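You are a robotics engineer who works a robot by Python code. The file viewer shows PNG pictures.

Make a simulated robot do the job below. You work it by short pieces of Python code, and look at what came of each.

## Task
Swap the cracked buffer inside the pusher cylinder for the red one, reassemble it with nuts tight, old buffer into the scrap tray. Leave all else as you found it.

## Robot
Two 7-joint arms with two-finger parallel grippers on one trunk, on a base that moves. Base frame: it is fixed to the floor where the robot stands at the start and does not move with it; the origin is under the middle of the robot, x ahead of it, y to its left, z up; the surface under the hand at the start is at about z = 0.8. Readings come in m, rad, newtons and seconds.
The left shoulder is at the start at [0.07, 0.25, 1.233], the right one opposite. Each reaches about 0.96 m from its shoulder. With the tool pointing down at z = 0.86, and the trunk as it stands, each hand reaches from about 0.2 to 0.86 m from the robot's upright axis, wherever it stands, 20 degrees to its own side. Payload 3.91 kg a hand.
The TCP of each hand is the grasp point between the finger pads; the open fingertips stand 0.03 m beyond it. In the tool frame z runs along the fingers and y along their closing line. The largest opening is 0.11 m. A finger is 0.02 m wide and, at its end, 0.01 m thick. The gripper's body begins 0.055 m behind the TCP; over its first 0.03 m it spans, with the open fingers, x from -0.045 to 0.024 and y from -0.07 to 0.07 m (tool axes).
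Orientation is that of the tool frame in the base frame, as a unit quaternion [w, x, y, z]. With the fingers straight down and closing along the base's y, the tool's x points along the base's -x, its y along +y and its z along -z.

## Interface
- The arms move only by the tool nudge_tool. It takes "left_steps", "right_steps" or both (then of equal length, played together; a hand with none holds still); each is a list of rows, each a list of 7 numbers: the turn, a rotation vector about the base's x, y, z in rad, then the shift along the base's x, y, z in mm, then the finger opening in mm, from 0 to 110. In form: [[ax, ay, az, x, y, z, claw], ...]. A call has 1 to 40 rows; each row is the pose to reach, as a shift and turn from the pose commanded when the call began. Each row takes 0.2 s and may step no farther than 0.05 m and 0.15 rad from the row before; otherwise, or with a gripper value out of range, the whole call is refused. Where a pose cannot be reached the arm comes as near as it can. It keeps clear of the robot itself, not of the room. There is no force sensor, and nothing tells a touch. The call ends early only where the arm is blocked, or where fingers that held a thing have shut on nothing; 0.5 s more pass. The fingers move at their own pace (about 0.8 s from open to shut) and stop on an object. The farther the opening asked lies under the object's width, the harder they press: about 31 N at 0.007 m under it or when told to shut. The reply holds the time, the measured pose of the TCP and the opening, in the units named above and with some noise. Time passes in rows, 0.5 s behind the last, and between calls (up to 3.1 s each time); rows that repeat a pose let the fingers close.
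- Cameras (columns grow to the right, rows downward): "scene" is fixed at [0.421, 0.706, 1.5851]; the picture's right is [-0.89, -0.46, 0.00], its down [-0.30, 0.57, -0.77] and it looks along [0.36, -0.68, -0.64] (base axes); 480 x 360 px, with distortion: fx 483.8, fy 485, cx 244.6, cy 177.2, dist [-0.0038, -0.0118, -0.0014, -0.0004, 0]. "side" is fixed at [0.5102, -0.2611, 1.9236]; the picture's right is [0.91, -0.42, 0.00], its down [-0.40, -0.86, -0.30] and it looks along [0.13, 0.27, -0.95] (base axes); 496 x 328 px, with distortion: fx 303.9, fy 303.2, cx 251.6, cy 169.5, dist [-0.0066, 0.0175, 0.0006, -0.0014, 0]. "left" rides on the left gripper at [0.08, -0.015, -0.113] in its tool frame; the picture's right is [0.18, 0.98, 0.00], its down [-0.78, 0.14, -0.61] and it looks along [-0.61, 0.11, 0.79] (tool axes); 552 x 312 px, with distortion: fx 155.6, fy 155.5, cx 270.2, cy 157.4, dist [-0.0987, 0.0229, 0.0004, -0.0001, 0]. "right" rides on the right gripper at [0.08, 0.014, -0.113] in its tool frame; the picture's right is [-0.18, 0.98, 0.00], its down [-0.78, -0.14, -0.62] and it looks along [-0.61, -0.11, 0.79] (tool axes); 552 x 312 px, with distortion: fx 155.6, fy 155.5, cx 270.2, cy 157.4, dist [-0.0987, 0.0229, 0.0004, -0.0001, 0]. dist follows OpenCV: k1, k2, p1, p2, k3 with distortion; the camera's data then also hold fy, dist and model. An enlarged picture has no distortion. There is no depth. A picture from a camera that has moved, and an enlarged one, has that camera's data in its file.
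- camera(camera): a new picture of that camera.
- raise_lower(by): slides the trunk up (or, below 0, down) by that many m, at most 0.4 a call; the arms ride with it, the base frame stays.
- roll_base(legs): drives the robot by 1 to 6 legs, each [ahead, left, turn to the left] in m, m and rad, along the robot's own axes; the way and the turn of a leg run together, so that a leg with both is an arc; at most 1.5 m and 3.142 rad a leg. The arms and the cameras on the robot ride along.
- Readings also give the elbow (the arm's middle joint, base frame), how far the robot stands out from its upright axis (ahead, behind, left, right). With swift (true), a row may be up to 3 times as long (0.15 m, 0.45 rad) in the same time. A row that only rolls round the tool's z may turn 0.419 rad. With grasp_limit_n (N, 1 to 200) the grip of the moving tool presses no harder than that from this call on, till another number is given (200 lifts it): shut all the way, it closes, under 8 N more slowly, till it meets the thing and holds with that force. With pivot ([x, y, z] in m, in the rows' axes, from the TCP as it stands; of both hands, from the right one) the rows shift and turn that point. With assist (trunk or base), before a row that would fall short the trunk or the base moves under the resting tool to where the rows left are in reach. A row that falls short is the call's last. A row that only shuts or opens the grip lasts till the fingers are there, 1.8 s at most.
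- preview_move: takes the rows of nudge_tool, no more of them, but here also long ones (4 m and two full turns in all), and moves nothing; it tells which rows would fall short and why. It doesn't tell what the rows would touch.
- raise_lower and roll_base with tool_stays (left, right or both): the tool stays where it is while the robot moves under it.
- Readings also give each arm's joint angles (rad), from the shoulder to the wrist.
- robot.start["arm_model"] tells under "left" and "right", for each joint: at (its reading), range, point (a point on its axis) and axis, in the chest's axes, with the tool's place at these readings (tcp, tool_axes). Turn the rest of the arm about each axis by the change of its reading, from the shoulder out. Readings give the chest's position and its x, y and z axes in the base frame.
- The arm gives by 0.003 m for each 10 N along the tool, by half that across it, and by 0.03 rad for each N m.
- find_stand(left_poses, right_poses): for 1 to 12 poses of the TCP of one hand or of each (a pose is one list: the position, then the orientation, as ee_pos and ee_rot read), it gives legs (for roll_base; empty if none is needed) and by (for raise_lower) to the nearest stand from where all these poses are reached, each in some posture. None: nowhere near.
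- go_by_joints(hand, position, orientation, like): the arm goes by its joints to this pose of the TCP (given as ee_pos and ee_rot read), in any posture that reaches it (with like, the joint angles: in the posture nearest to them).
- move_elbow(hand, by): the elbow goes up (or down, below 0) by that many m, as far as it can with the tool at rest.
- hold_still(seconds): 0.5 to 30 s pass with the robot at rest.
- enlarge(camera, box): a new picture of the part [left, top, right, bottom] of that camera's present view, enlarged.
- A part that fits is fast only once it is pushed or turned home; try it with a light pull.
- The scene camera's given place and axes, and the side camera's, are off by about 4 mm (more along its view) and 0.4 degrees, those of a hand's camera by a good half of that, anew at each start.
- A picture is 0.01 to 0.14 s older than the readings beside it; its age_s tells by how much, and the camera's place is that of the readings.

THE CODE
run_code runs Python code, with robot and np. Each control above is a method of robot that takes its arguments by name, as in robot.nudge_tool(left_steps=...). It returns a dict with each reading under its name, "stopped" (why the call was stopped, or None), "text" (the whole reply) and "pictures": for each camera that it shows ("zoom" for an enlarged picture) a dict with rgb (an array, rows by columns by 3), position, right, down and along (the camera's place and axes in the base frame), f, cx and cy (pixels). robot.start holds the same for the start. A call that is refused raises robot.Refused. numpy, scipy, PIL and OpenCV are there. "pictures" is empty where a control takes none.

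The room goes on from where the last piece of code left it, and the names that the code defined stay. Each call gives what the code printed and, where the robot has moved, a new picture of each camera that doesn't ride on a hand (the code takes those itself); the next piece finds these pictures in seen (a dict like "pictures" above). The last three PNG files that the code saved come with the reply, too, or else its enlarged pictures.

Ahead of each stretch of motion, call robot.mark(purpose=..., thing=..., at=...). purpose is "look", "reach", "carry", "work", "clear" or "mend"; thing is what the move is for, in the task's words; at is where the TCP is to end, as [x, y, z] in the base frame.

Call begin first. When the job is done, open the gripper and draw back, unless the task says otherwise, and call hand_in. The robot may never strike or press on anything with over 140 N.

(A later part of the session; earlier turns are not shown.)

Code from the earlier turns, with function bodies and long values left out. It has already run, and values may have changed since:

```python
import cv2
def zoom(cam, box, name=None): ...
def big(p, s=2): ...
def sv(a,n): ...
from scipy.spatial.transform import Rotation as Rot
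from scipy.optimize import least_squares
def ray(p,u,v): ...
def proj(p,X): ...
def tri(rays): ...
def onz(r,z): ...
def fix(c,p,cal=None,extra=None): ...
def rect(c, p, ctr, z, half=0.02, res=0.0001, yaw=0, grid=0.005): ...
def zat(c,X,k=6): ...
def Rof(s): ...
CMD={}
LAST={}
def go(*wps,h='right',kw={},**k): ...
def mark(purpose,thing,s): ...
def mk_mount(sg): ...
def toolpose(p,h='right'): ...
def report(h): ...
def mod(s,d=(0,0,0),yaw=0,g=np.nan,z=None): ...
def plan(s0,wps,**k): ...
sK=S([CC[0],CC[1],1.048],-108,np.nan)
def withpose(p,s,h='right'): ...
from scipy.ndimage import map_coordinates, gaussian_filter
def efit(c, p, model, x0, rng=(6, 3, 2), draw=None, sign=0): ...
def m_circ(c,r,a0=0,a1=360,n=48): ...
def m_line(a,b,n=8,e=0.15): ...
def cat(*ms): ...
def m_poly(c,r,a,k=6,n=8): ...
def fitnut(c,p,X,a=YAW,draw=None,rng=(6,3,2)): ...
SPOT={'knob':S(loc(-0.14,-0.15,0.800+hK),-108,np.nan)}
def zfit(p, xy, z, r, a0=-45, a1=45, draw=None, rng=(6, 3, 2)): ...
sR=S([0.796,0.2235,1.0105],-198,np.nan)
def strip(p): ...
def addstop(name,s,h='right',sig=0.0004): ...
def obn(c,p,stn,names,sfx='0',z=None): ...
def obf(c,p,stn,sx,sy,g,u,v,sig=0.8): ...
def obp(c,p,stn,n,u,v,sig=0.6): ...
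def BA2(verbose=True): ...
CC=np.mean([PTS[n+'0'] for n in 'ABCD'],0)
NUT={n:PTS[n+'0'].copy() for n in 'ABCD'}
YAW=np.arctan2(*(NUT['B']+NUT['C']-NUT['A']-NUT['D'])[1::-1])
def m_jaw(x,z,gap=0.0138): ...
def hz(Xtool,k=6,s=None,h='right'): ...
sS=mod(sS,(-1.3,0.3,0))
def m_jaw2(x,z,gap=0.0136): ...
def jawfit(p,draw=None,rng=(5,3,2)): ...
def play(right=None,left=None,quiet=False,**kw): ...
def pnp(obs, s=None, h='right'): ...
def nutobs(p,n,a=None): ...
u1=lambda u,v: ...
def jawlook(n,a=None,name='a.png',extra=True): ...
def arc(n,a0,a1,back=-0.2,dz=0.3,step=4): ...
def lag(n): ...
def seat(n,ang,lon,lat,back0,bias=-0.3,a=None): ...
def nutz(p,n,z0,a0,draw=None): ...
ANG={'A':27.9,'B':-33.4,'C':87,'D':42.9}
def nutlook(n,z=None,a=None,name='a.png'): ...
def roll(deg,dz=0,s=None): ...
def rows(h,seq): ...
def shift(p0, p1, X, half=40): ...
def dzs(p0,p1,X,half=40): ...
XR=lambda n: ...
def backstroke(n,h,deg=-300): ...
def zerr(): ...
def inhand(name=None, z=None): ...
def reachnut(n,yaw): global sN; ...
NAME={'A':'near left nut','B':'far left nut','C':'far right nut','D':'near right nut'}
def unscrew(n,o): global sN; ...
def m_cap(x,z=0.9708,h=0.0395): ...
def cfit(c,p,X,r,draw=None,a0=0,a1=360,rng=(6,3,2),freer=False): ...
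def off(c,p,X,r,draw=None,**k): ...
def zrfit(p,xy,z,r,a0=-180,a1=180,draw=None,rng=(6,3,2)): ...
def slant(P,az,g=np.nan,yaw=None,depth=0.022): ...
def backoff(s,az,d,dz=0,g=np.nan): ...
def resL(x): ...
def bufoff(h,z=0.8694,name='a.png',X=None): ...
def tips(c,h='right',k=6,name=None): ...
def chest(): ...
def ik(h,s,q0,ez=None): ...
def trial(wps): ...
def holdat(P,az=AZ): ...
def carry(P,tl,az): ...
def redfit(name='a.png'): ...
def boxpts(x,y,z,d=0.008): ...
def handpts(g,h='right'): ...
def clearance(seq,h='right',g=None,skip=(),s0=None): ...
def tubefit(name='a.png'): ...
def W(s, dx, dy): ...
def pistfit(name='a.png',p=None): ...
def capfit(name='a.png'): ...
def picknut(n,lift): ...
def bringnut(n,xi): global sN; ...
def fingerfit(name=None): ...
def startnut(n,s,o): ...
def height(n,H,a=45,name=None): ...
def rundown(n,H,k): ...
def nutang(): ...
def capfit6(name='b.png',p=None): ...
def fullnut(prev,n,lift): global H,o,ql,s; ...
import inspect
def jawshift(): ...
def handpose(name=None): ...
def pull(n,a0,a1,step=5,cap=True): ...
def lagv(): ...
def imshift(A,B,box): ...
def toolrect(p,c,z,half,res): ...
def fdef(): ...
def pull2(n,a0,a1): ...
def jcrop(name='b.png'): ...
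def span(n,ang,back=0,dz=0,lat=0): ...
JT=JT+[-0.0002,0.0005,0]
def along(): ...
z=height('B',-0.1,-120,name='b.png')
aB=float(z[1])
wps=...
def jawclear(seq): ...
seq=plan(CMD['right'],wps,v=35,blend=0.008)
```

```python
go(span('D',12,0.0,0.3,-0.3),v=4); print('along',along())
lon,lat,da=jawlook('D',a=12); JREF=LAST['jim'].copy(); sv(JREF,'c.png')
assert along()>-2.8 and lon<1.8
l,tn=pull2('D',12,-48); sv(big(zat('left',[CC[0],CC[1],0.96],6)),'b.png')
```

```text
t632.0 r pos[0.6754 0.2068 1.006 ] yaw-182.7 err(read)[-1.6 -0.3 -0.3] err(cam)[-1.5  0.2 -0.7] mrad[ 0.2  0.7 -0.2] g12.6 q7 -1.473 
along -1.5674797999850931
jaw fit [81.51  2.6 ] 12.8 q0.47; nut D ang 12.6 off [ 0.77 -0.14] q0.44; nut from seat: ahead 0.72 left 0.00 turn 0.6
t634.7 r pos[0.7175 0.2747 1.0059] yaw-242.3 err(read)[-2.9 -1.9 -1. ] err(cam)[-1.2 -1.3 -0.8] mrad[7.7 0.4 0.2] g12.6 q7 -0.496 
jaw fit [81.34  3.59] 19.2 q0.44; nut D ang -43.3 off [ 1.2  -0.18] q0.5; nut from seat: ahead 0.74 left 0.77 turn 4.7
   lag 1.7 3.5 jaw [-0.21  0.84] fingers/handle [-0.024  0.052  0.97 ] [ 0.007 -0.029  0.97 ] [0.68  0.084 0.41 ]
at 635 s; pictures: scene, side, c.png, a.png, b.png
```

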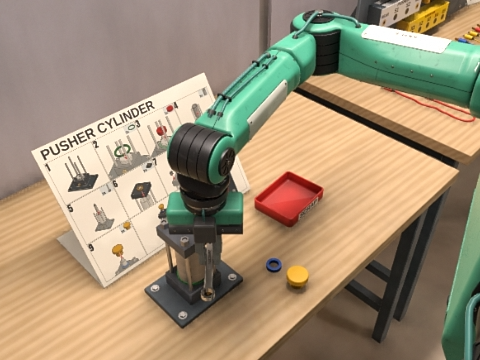

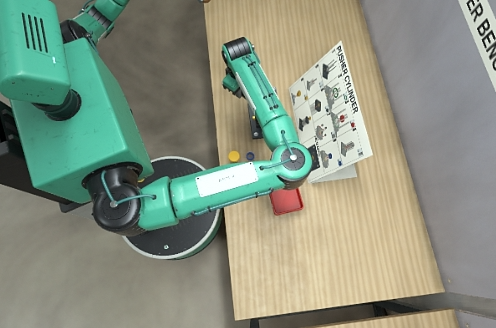

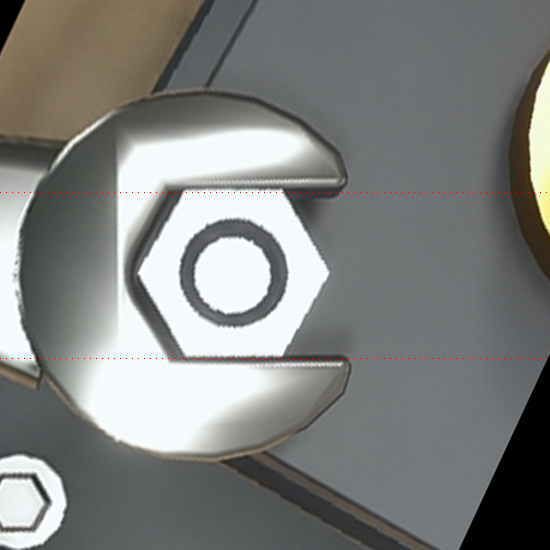

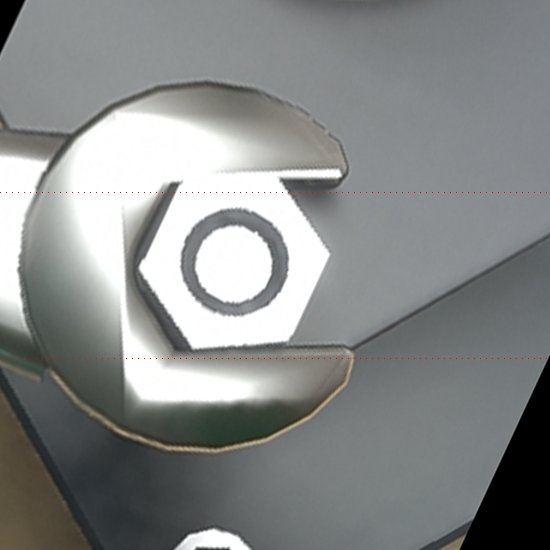

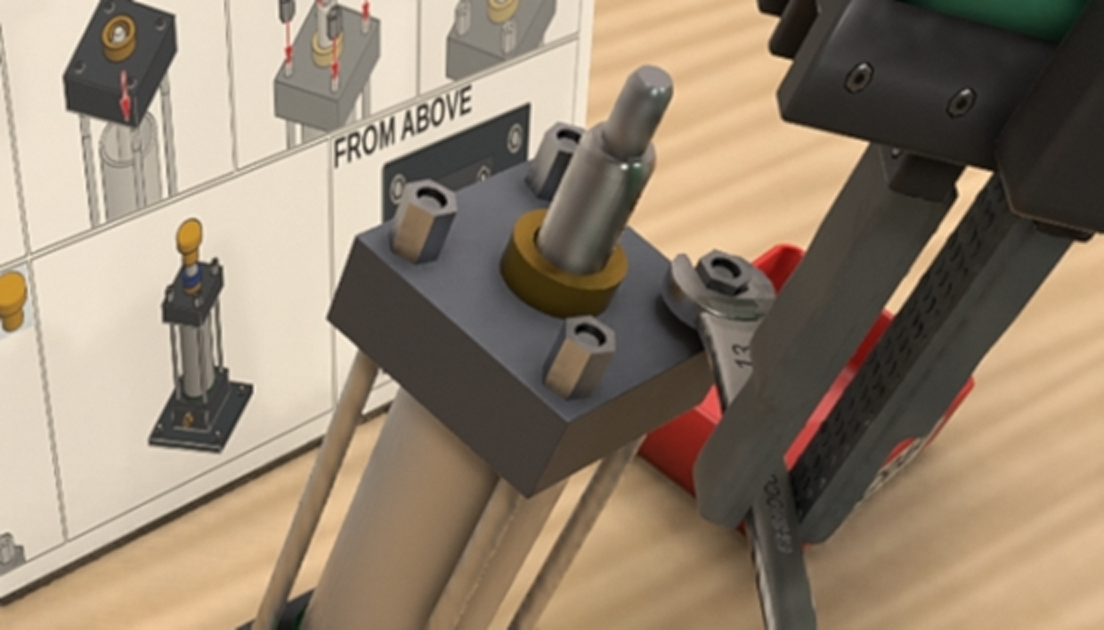

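```python
l,tn=pull2('D',-48,-60); aD=-60+tn
offD=[(span('D',aD,0.2,0.3),8),(span('D',aD,9,0.3),6),(span('D',aD,19,3),12)]
w1=offD+[(span('D',aD+10,26,20),20),span('D',20,20,26),span('C',75,36,16),(span('C',84.5,23,0.8),12),(span('C',84.5,15.3,0.3),5)]
q1=plan(CMD['right'],w1,v=35,blend=0.008); print(len(q1),jawclear(q1)); print(robot.preview_move(right_steps=rows('right',q1+[mod(span('C',84.5,0,0.3),g=0)]))['text'][:900])
w2=offD+[(span('D',aD-3,24,30),22),span('A',-75,10,40),span('B',-120,10,36),span('C',-150,32,18),(span('C',-155.5,23,0.8),12),(span('C',-155.5,15.3,0.3),5)]
q2=plan(CMD['right'],w2,v=35,blend=0.008); print(len(q2),jawclear(q2),clearance(q2,g=13)); print(robot.preview_move(right_steps=rows('right',q2+arc('C',-155.5,-195)))['text'][:900])
```

```text
t635.7 r pos[0.7326 0.2817 1.005 ] yaw-254.1 err(read)[-2.1 -1.7 -1.5] err(cam)[-1.6 -0.9 -1.7] mrad[10.2 -3.4  2.9] g12.7 q7 -0.332 
jaw fit [81.41  3.75] 17.3 q0.45; nut D ang -55.7 off [ 1.45 -0.3 ] q0.75; nut from seat: ahead 0.78 left 1.10 turn 4.3
   lag 1.8 2.4 jaw [-0.32  0.98] fingers/handle [-0.015  0.067  0.97 ] [-0.017 -0.051  0.96 ] [0.685 0.115 0.36 ]
24 [(6, 'D'), (4, 'D'), (1, 'D'), (1, 'D'), (6, 'D'), (10, 'D'), (11, 'D'), (11, 'D'), (12, 'D'), (13, 'D'), (13, 'D'), (14, 'D'), (15, 'D'), (15, 'D'), (14, 'D'), (12, 'D'), (13, 'D'), (13, 'C'), (12, 'C'), (15, 'C'), (15, 'C'), (10, 'C'), (6, 'C'), (3, 'C')]
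right hand would fall short: row 21, 22, 23, 24, 25 (row 21: joint 7 at its end (1 is at the shoulder); short by 0.003 m and 0.017 rad; another posture of the arm reaches the last pose; with assist the robot looks for a place from which the rows are in reach)
20 [(6, 'D'), (4, 'D'), (1, 'D'), (2, 'D'), (7, 'D'), (19, 'rod'), (19, 'rod'), (23, 'rod'), (16, 'rod'), (13, 'rod'), (12, 'rod'), (15, 'rod'), (21, 'rod'), (19, 'rod'), (15, 'B'), (14, 'B'), (15, 'C'), (10, 'C'), (6, 'C'), (3, 'C')] {'rodA': (24, 'fingers'), 'cap2': (14, 'fingers')}
every row is in reach
at 636 s; pictures: scene, side, a.png
```

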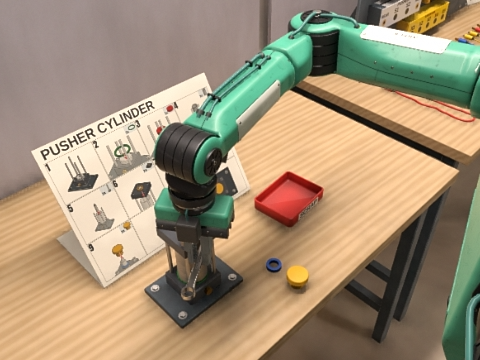

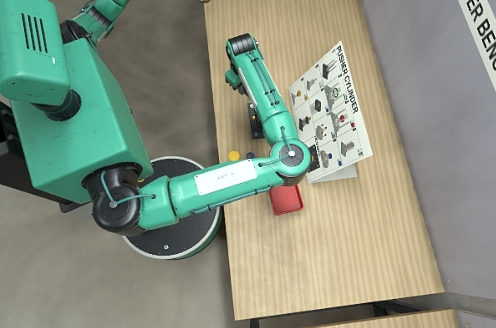

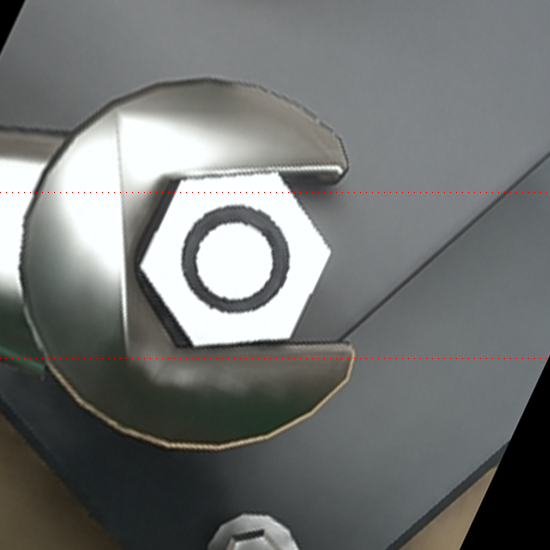

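```python
l,tn=pull2('D',-60,-65.5); aD=-65.5+tn
offD=[(span('D',aD,0.2,0.3),8),(span('D',aD,9,0.3),6),(span('D',aD,19,3),12)]
for aC in (84,83.5,83,82.5,82,81.5,81,80):
    w1=offD+[(span('D',aD+10,26,20),20),span('D',20,20,26),span('C',aC-12,34,16),(span('C',aC-1.5,22,0.8),12),(span('C',aC,15.3,0.3),5)]
    q1=plan(CMD['right'],w1,v=35,blend=0.008)
    t=robot.preview_move(right_steps=rows('right',q1+[mod(span('C',aC,b,0.3),g=0) for b in (10,5,0)]))['text']; print(aC,len(q1),t[:170])
```

```text
t636.3 r pos[0.7387 0.2847 1.0061] yaw-259.5 err(read)[-4.5 -1.  -0.3] err(cam)[-3.   0.2 -0.6] mrad[12.8 -3.4  3.5] g12.7 q7 -0.255 
jaw fit [80.92  3.67] 18.8 q0.45; nut D ang -61.4 off [ 1.68 -0.41] q0.65; nut from seat: ahead 0.87 left 1.36 turn 4.1
   lag 2.9 4.6 jaw [-0.2   1.12] fingers/handle [-0.01   0.075  0.97 ] [-0.015 -0.06   0.96 ] [0.707 0.139 0.38 ]
84 25 right hand would fall short: row 23, 24, 25, 26, 27, 28 (row 23: joint 7 at its end (1 is at the shoulder); short by 0.008 m and 0.052 rad; another posture of the arm rea
83.5 25 right hand would fall short: row 23, 24, 25, 26, 27, 28 (row 23: joint 7 at its end (1 is at the shoulder); short by 0.006 m and 0.035 rad; another posture of the arm rea
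83 24 right hand would fall short: row 22, 23, 24, 25, 26, 27 (row 22: joint 7 at its end (1 is at the shoulder); short by 0.004 m and 0.035 rad; another posture of the arm rea
82.5 24 right hand would fall short: row 22, 23, 24, 25, 26, 27 (row 22: joint 7 at its end (1 is at the shoulder); short by 0.003 m and 0.017 rad; another posture of the arm rea
82 24 right hand would fall short: row 23, 24, 25, 26, 27 (row 23: joint 7 at its end (1 is at the shoulder); short by 0.01 m and 0.052 rad; another posture of the arm reaches 
81.5 24 right hand would fall short: row 23, 24, 25, 26, 27 (row 23: joint 7 at its end (1 is at the shoulder); short by 0.008 m and 0.052 rad; another posture of the arm reaches
81 24 right hand would fall short: row 23, 24, 25, 26, 27 (row 23: joint 7 at its end (1 is at the shoulder); short by 0.007 m and 0.035 rad; another posture of the arm reaches
80 24 right hand would fall short: row 23, 24, 25, 26, 27 (row 23: joint 7 at its end (1 is at the shoulder); short by 0.004 m and 0.017 rad; another posture of the arm reaches
at 636 s; pictures: scene, side, a.png
```

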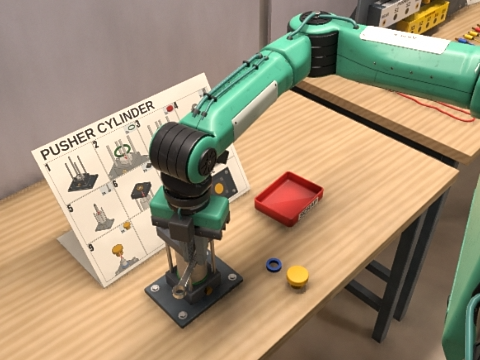

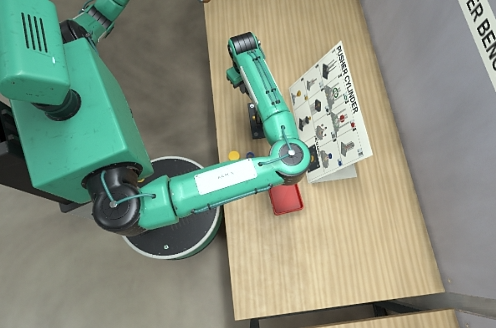

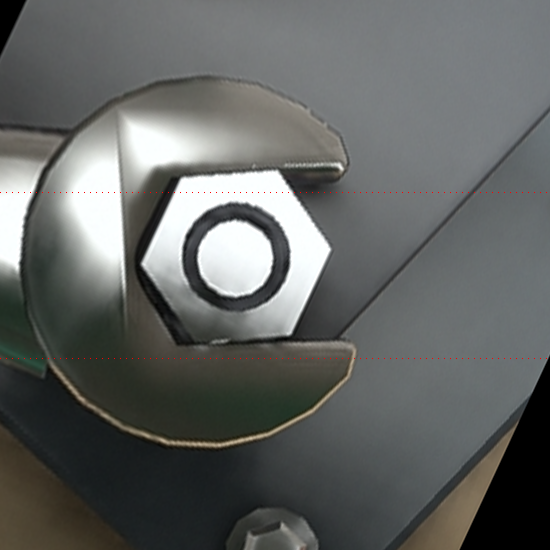

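```python
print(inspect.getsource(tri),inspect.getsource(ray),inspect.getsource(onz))
ims=[];PZ={}
for nm,c,(u,v) in (('TL','scene',(40,150)),('TR','scene',(206,73)),('BR','scene',(251,194)),('BL','scene',(105,287)),('TL','side',(338,41)),('TR','side',(372,155)),('BR','side',(311,183)),('BL','side',(290,86))):
    w,h=(40,30) if c=='scene' else (41,27)
    p=zoom(c,[u-w,v-h,u+w,v+h]); PZ[nm,c]=p; im=np.zeros((360,500,3),np.uint8); H_,W_=p['rgb'].shape[:2]; im[:H_,:W_]=p['rgb'][:360]; ims.append(im)
sv(np.vstack([np.hstack(ims[:2]),np.hstack(ims[2:4])]),'a.png'); sv(np.vstack([np.hstack(ims[4:6]),np.hstack(ims[6:])]),'b.png')
s=CMD['right']; al=s[3]+np.pi; E=np.r_[s[:2]-0.09*np.array([np.cos(al),np.sin(al)]),0.985]
pe1=zat('scene',E,6); pe2=zat('left',E,6); im=np.zeros((360,1040,3),np.uint8); im[:pe1['rgb'].shape[0],:480]=pe1['rgb']; im[:pe2['rgb'].shape[0],480:480+552]=pe2['rgb']; sv(im,'c.png')
```

```text
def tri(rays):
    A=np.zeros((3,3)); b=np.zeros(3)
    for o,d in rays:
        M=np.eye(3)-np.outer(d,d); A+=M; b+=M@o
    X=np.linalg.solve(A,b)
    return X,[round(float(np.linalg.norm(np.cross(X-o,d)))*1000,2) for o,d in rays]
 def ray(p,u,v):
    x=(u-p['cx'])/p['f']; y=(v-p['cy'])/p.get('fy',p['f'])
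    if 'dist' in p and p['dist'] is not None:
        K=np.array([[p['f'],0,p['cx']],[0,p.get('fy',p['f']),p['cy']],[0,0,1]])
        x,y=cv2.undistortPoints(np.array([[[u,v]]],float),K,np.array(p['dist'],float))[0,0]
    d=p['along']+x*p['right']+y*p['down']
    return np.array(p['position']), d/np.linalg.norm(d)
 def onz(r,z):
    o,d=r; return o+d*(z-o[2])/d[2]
at 636 s; pictures: a.png, b.png, c.png
```

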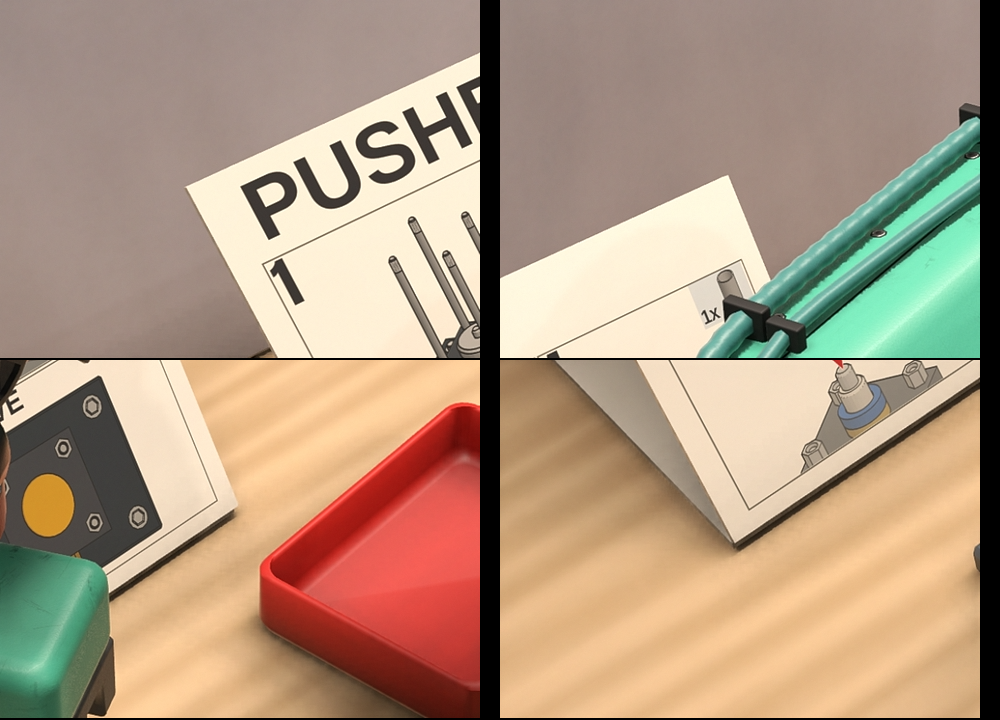

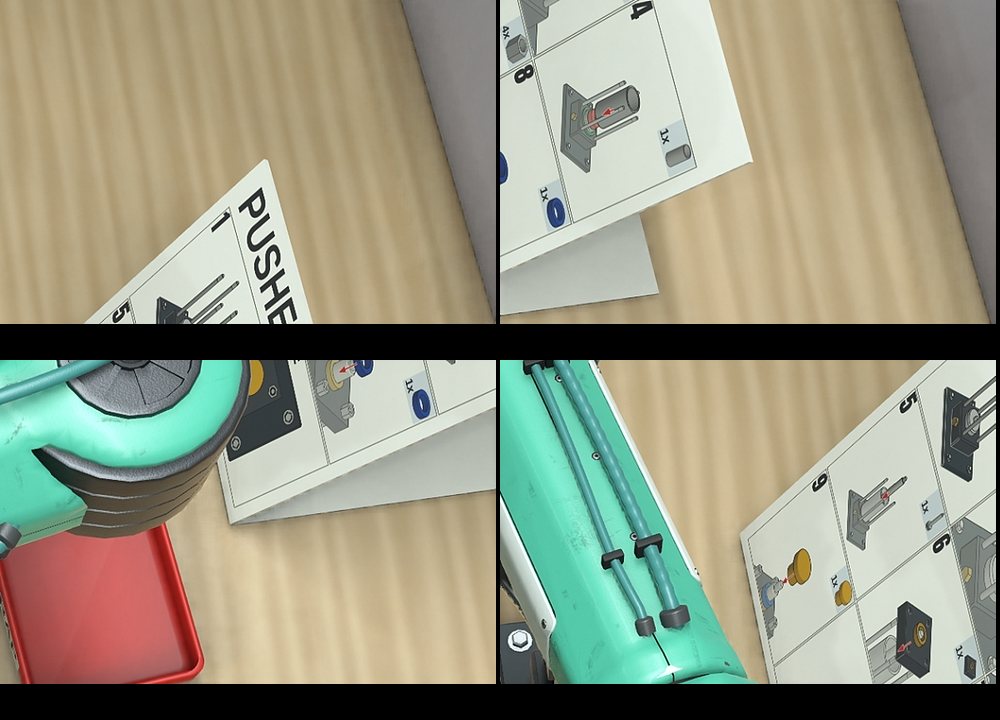

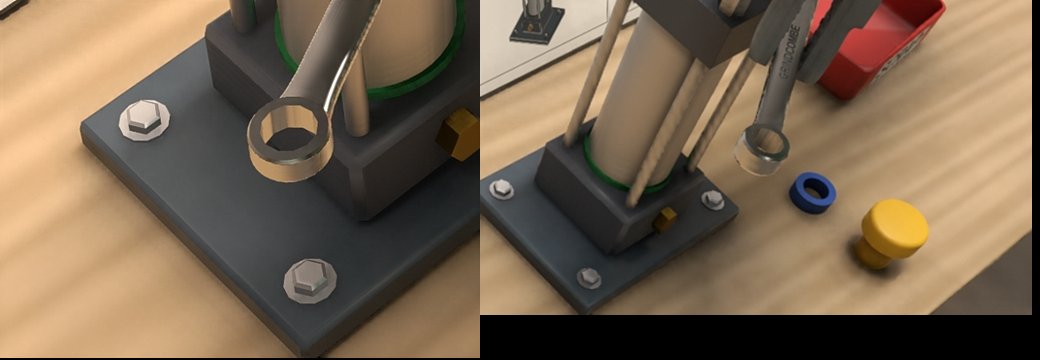

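```python
px={'TL':((187,186),(264,159)),'TR':((228,176),(251,162)),'BR':((238,148),(231,163)),'BL':((235,183),(240,176))}
BC={}
for k,(a_,b_) in px.items():
    X,e=tri([ray(fix('scene',PZ[k,'scene']),*a_),ray(fix('side',PZ[k,'side']),*b_)]); BC[k]=X; d=X[:2]-CC[:2]
    print(k,X,e,'u %.3f v %.3f'%(d@[np.cos(YAW),np.sin(YAW)],d@[-np.sin(YAW),np.cos(YAW)]))
Pb=np.array(list(BC.values())); cb=Pb.mean(0); nb=np.linalg.svd(Pb-cb)[2][2]; nb*=np.sign(nb[2]); print(nb,(Pb-cb)@nb*1000)
X,e=tri([ray(fix('scene',pe1),289,128),ray(withpose(pe2,CMD['left'],'left'),765-480,143)]); print(X,e, 'tool',Rot.from_rotvec([0,0,-al]).apply(X-s[:3]))
for z in (0.982,0.986): print(Rot.from_rotvec([0,0,-al]).apply(onz(ray(fix('scene',pe1),289,128),z)-s[:3]))
def tailclear(seq,s0=None):
    th=np.linspace(0,2*np.pi,16); P=np.c_[-0.088+0.0115*np.cos(th),0.0115*np.sin(th),np.full(16,-0.032)]
    return [round(float(((s[:3]+Rot.from_rotvec([0,0,s[3]+np.pi]).apply(P)-cb)@nb).min())*1000) for s in seq]
print([ (an,tailclear([span('C',an,b,0.3) for b in (0,15,22)])) for an in (-155.5,-170,-190,-215.5,-230,-250)])
```

```text
TL [1.0931 0.2682 1.066 ] [0.27, 0.27] u 0.270 v 0.135
TR [ 0.9705 -0.1331  1.065 ] [0.69, 0.69] u 0.278 v -0.285
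BR [ 0.8276 -0.0882  0.8041] [0.69, 0.69] u 0.129 v -0.286
BL [0.951  0.3116 0.8034] [0.94, 0.94] u 0.122 v 0.132
[-0.8306  0.2549  0.4951] [ 0.4647 -0.466   0.4673 -0.4659]
[0.723  0.355  0.9844] [2.1, 2.1] tool [-0.0727 -0.0065 -0.0223]
[-0.0692 -0.0038 -0.0247]
[-0.0718 -0.0053 -0.0207]
[(-155.5, [28, 18, 13]), (-170, [15, 3, -2]), (-190, [12, -1, -7]), (-215.5, [34, 21, 16]), (-230, [57, 47, 41]), (-250, [100, 92, 88])]
at 636 s; pictures: none, as the robot has not moved
```

```python
ANG['D']=aD
def tailclear(seq):
    th=np.linspace(0,2*np.pi,16); P=np.c_[-0.073+0.0115*np.cos(th),-0.003+0.0115*np.sin(th),np.full(16,-0.032)]
    return [round(float(((s[:3]+Rot.from_rotvec([0,0,s[3]+np.pi]).apply(P)-cb)@nb).min())*1000) for s in seq]
aC=-155.5
w2=offD+[(span('D',aD-3,24,30),22),span('A',-78,16,40),span('B',-120,12,36),span('C',-152,28,20),(span('C',aC,21,1.5),12),(span('C',aC,15.0,0.3,-0.4),5)]
q2=plan(CMD['right'],w2,v=35,blend=0.008); jc=jawclear(q2); tc=tailclear(q2); print(len(q2),jc,tc,clearance(q2,g=13))
assert min(tc)>20 and min(d for d,_ in jc[5:-3])>9
mark('carry','spanner to '+NAME['C'],span('C',aC,0,0.3))
play(right=q2)
lon,lat,da=jawlook('C',a=aC); jcrop(); capfit6('c.png')
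for n in 'ABCD': height(n,-0.1,ANG[n])
```

```text
20 [(6, 'D'), (4, 'D'), (1, 'D'), (1, 'D'), (6, 'D'), (19, 'D'), (21, 'rod'), (28, 'A'), (21, 'rod'), (18, 'rod'), (17, 'rod'), (18, 'rod'), (23, 'rod'), (19, 'rod'), (16, 'B'), (15, 'B'), (15, 'C'), (9, 'C'), (5, 'C'), (2, 'C')] [275, 281, 286, 293, 301, 293, 277, 252, 222, 192, 162, 132, 106, 86, 67, 49, 38, 31, 29, 31] {'rodA': (19, 'fingers'), 'cap2': (10, 'fingers')}
t640.7 r pos[0.904  0.2089 1.0058] yaw-349.8 err(read)[-0.7 -0.1 -0.4] err(cam)[-1.5 -1.1 -0.9] mrad[ 7.3  0.8 -1.1] g12.6 q7 0.84 
jaw fit [80.69  2.73] 15.9 q0.51; nut C ang -155.7 off [0.46 0.14] q0.44; nut from seat: ahead 14.53 left 0.47 turn -0.2
cap: side 0.64 up 0.14 mm; tilt about u 0.17 v -0.10, turn 0.32 deg 0.79
  height -0.23 ang -66.3 side 0.01 q 1.0 expected -0.1
  height -0.06 ang -118.4 side 0.02 q 0.98 expected -0.1
  height -0.03 ang 24.8 side 0.16 q 0.73 expected -0.1
  height -0.06 ang -60.0 side 0.04 q 1.0 expected -0.1
at 641 s; pictures: scene, side, a.png, b.png, c.png
```

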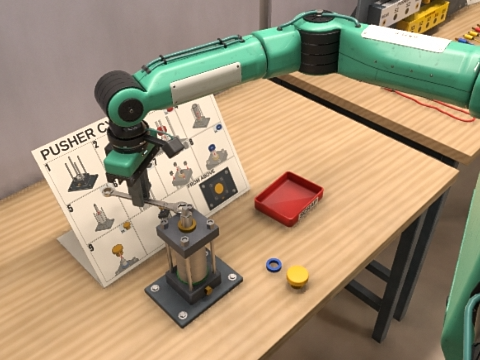

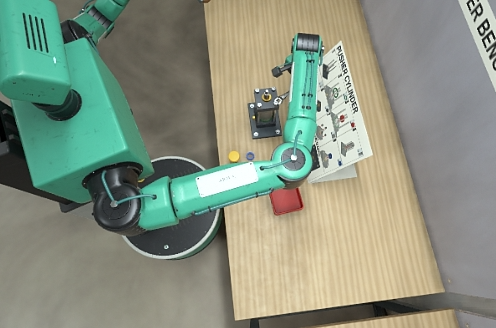

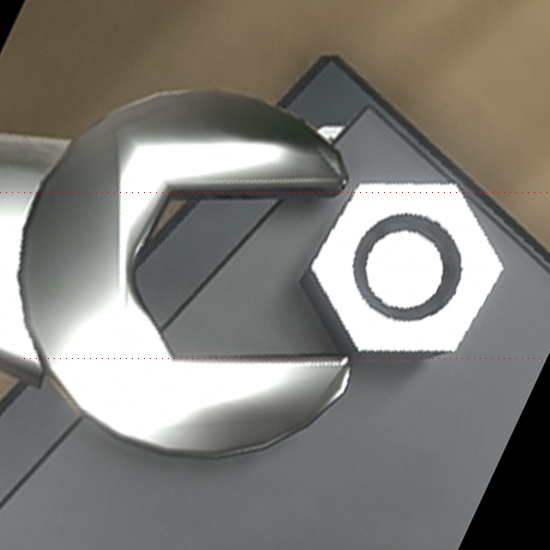

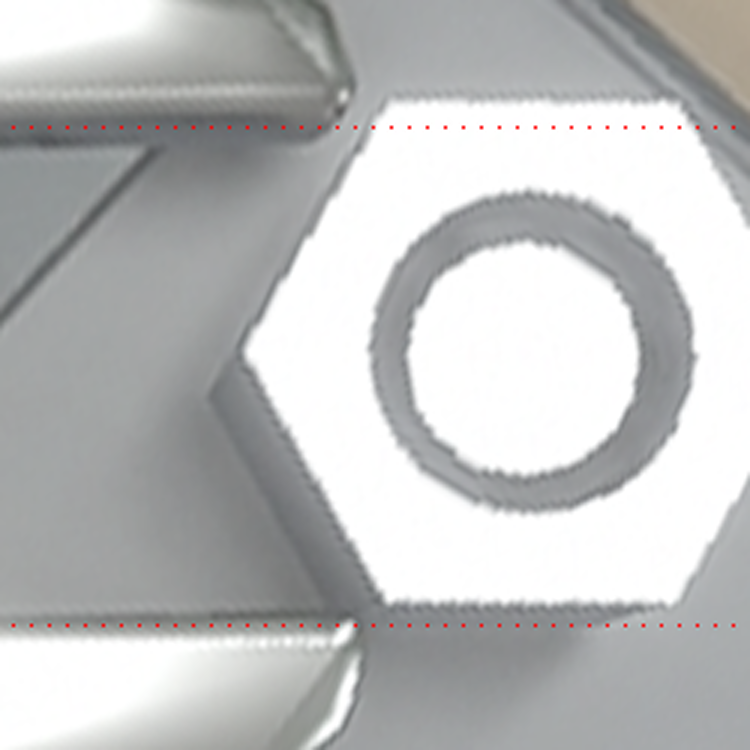

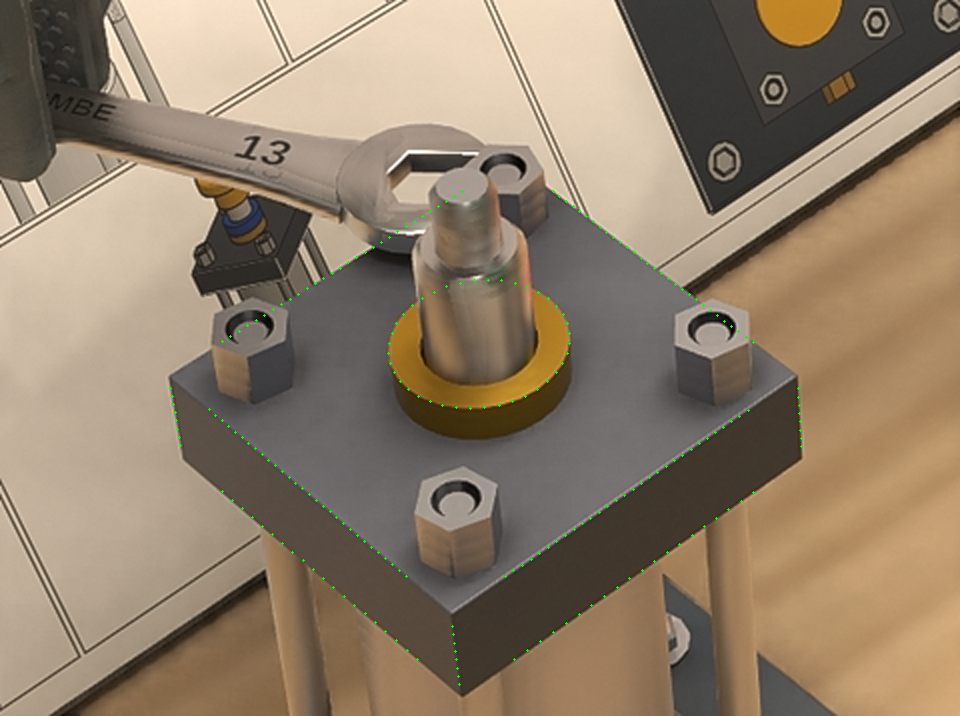

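```python
mark('work',NAME['C']+': tighten it with the spanner',span('C',-186,0,0.3))
go(span('C',aC,10.5,0.3,-0.4),v=2,blend=0)
lon,lat,da=jawlook('C',a=aC); print(along())
```

```text
t641.6 r pos[0.9006 0.2081 1.0047] yaw-350.2 err(read)[ 0.5  0.8 -1.5] err(cam)[-0.8 -0.1 -2. ] mrad[ 0.3 -1.3  1.7] g12.6 q7 0.853 
jaw fit [80.69  2.71] 16.4 q0.48; nut C ang -155.8 off [-0.33 -0.34] q0.48; nut from seat: ahead 10.94 left 0.58 turn -0.3
-0.0225206912427893
at 642 s; pictures: scene, side, a.png
```

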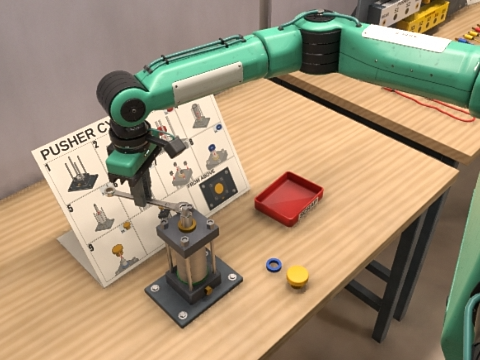

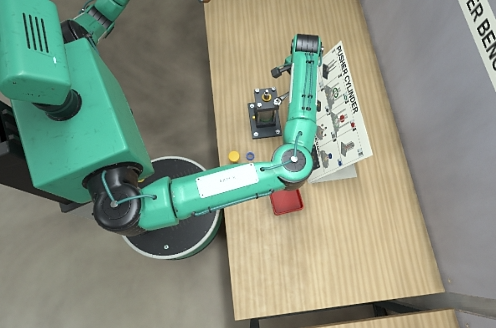

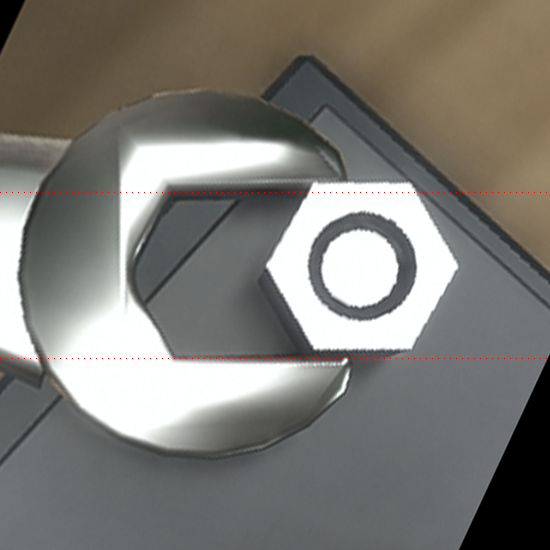

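```python
go(span('C',aC,0.2,0.3,-0.2),v=4); print('along',along())
lon,lat,da=jawlook('C',a=aC); JREF=LAST['jim'].copy(); sv(JREF,'b.png')
assert along()>-2.5 and lon<1.8
l,tn=pull2('C',aC,-184); capfit6('c.png'); height('C',-0.1,0)
```

```text
t642.5 r pos[0.8931 0.2036 1.0057] yaw-350.1 err(read)[-1.2  0.3 -0.2] err(cam)[ 1.  -0.1 -1. ] mrad[ 2.  -1.7 -1.2] g12.6 q7 0.878 
along 0.053640519557182166
jaw fit [81.62  2.96] 15.8 q0.5; nut C ang -155.8 off [-0.52 -0.44] q0.6; nut from seat: ahead 0.85 left 0.39 turn -0.3
t644.0 r pos[0.891  0.1661 1.0063] yaw-377.9 err(read)[ 0.1  1.8 -0.5] err(cam)[ 1.2  2.4 -0.4] mrad[14.5  4.6 -1. ] g12.7 q7 1.342 
jaw fit [81.39  4.36] 19.5 q0.41; nut C ang -179.2 off [-1.29 -1.5 ] q0.52; nut from seat: ahead 0.98 left 1.59 turn 4.8
   lag 2.6 1.7 jaw [-0.07  1.45] fingers/handle [0.062 0.074 0.28 ] [-0.015 -0.077  0.97 ] [0.623 0.103 0.33 ]
cap: side 0.65 up 0.14 mm; tilt about u 0.17 v -0.09, turn 0.31 deg 0.83
  height -0.03 ang 2.4 side 0.09 q 0.69 expected -0.1
at 644 s; pictures: scene, side, b.png, a.png, c.png
```

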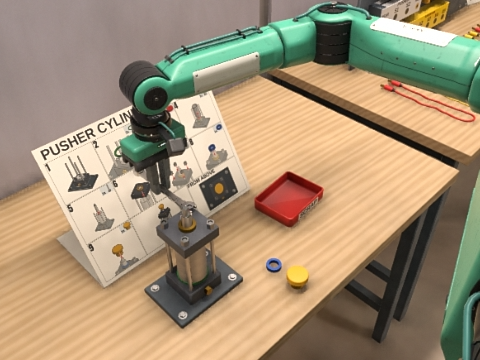

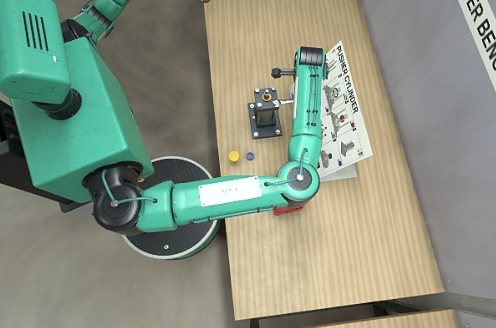

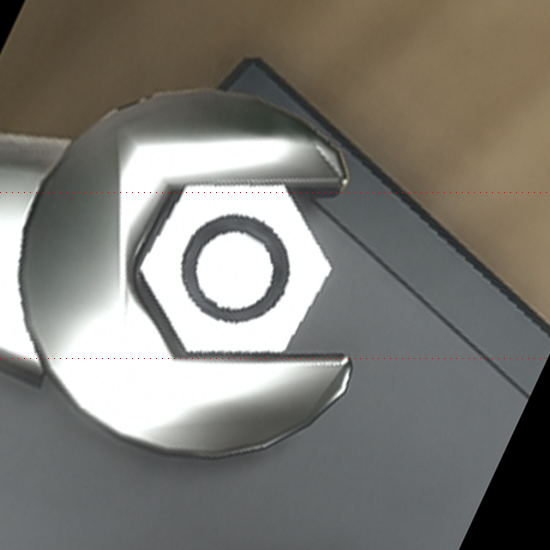

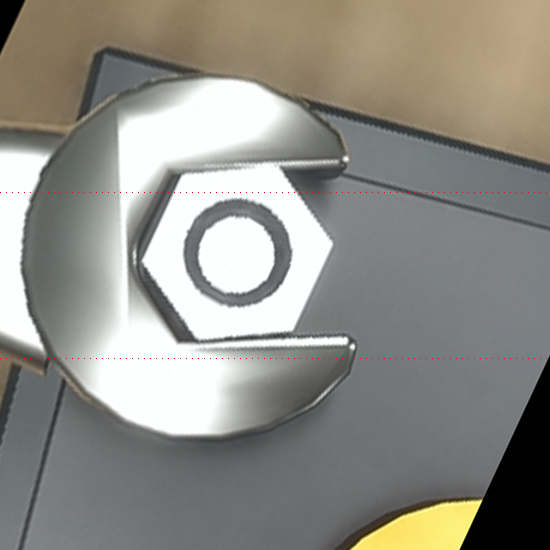

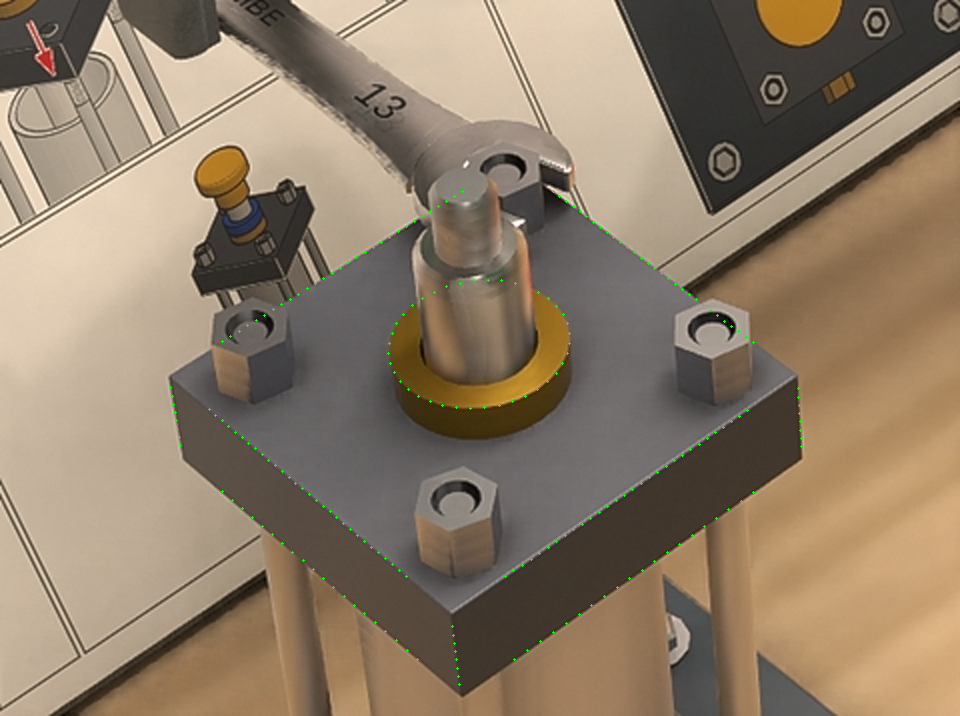

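```python
aC=-179.0; ANG['C']=1.5
al=sS[3]+np.pi; sP=mod(sS,(3.2*np.cos(al),3.2*np.sin(al),0),z=0.8312)
w=[(span('C',aC,0.2,0.3),8),(span('C',aC,3,6),6),(span('C',aC,6,15),9),(mod(span('C',aC+6,6,30),(0,-25,0)),25),mod(span('C',aC+45,0,15),(-90,-165,0)),mod(sP,(0,0,60)),(mod(sP,(0,0,18)),20),(mod(sP,(0,0,7)),6)]
q=plan(CMD['right'],w,v=38,blend=0.012); print(len(q),jawclear(q),tailclear(q),clearance(q,g=13))
assert min(tailclear(q))>15
mark('carry','spanner back to its place',sP)
play(right=q)
sv(big(zat('scene',sP[:3]+[0,0,-0.02],3)),'a.png'); capfit6('c.png')
for n in 'ABCD': height(n,-0.1,ANG[n])
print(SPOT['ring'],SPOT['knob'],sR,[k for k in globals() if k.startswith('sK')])
```

```text
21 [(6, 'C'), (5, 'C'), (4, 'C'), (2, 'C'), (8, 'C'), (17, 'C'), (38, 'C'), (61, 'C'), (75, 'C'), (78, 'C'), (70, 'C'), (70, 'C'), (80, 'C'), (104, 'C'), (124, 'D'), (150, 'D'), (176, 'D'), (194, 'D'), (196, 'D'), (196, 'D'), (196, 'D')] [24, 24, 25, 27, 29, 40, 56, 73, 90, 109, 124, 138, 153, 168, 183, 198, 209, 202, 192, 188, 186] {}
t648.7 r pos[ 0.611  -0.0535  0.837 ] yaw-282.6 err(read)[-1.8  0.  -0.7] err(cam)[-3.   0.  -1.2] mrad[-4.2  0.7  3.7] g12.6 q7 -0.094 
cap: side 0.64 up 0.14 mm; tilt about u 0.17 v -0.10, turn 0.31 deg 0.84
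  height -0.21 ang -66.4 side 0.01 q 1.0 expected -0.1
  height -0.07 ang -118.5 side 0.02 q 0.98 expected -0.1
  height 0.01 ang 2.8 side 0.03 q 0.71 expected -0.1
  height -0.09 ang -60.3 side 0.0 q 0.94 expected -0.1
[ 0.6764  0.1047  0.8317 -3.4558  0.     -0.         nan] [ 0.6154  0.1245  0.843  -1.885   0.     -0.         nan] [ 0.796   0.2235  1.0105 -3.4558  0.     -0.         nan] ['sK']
at 649 s; pictures: scene, side, a.png, c.png
```

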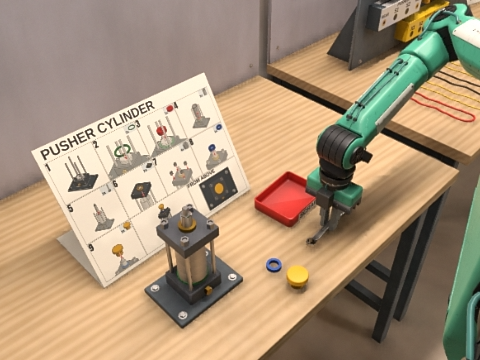

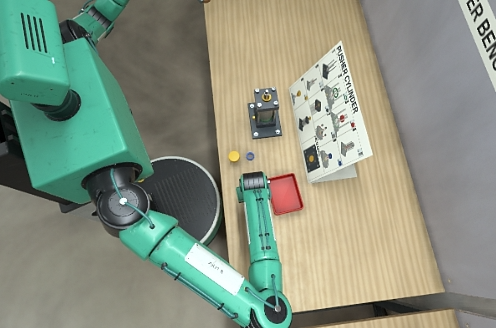

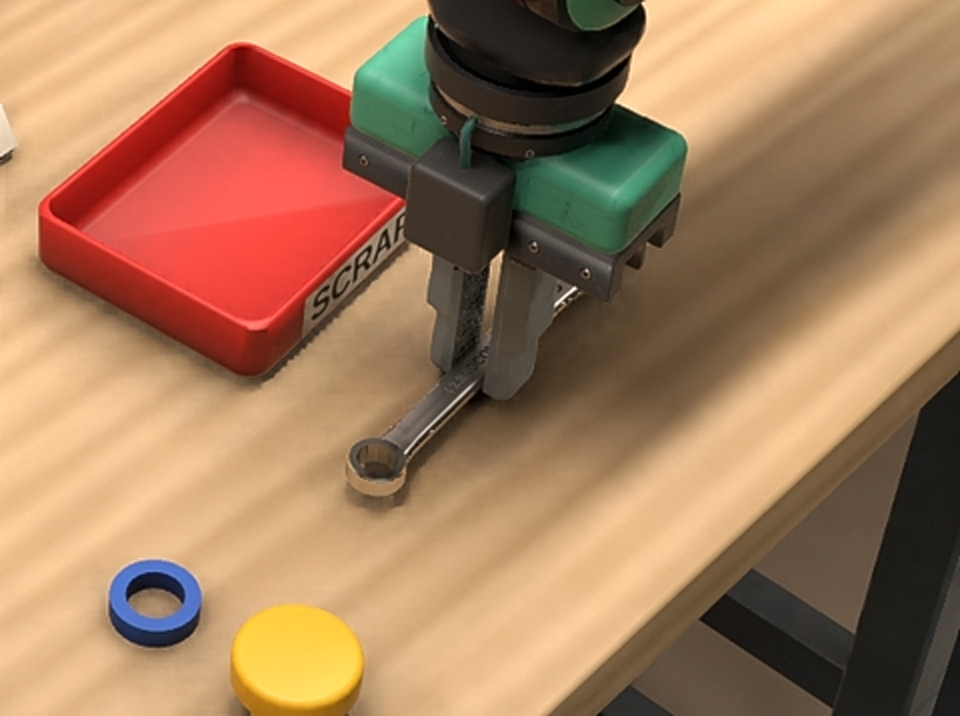

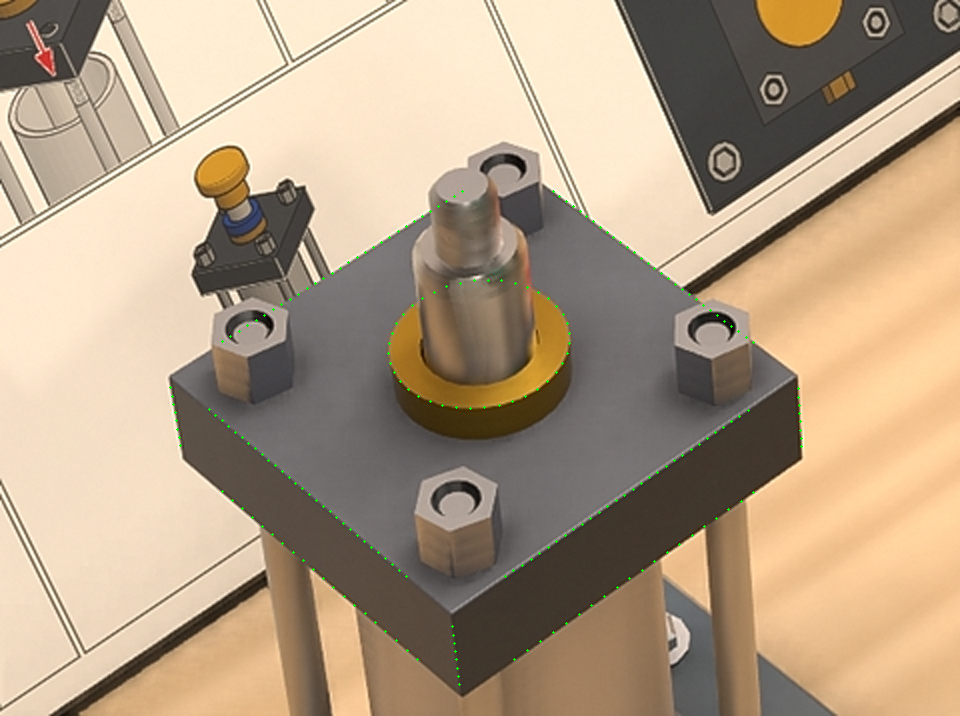

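```python
def bifit(ps_,model,x0,draw=None,rng=(8,4,2,2)):
    # one model in several pictures [(cam,p),...]
    x=np.array(x0,float)
    for R_ in rng:
        obs=[]
        for c,p in ps_:
            q=fix(c,p); im=[gaussian_filter(p['rgb'][...,k].astype(float),0.6) for k in range(3)]
            P,T=model(x); uv=proj(q,P); t=proj(q,P+T*1e-4)-uv; t/=np.linalg.norm(t,axis=1)[:,None]; n=np.c_[t[:,1],-t[:,0]]
            d=np.arange(-R_,R_+.01,0.125); G=uv[:,None]+d[None,:,None]*n[:,None]
            mag=np.linalg.norm(np.stack([np.gradient(map_coordinates(i,[G[...,1],G[...,0]],order=3,mode='nearest'),0.125,axis=1) for i in im]),axis=0)
            j=mag.argmax(1); w=(mag.max(1)>6)&(j>0)&(j<len(d)-1); obs.append((q,G[np.arange(len(j)),j],n,w))
        s=least_squares(lambda x:np.concatenate([(((proj(q,model(x)[0])-E)*n).sum(1))[w] for q,E,n,w in obs]),x,loss='cauchy',f_scale=0.5,x_scale='jac'); x=s.x
    if draw:
        for (c,p),nm in zip(ps_,draw):
            im=big(p)
            for u,v in (proj(fix(c,p),model(x)[0])+.5)*2-.5: cv2.circle(im,(int(round(u)),int(round(v))),1,(0,255,0),-1)
            sv(im,nm)
    return x,round(float(np.sum(np.abs(s.fun)<0.6))/len(P)/len(ps_),2)
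X=np.r_[SPOT['ring'][:2],0.8105]
p1=zat('scene',X+[-0.025,0.01,0],6); p2=zat('side',X,6)
xr,ql=bifit([('scene',p1),('side',p2)],lambda x:cat(m_circ(x[:3],x[3],n=40),m_circ(x[:3],x[4],n=40)),np.r_[X,0.016,0.0105],draw=('a.png','b.png')); print('ring',xr*1000,ql)
X=np.r_[CC[:2],1.0186]; p1=zat('scene',X,6); p2=zat('side',X,6)
im=np.zeros((400,800,3),np.uint8)
for i,p in enumerate((p1,p2)):
    im[:,400*i:400*i+400]=rect(('scene','side')[i],p,X,1.0186,0.02,0.0001)
sv(im,'c.png'); print(sK)
```

```text
ring [674.6615 104.9295 808.8427  15.9594  10.3582] 0.96
[ 0.7949  0.2239  1.048  -1.885   0.     -0.         nan]
at 649 s; pictures: a.png, b.png, c.png
```

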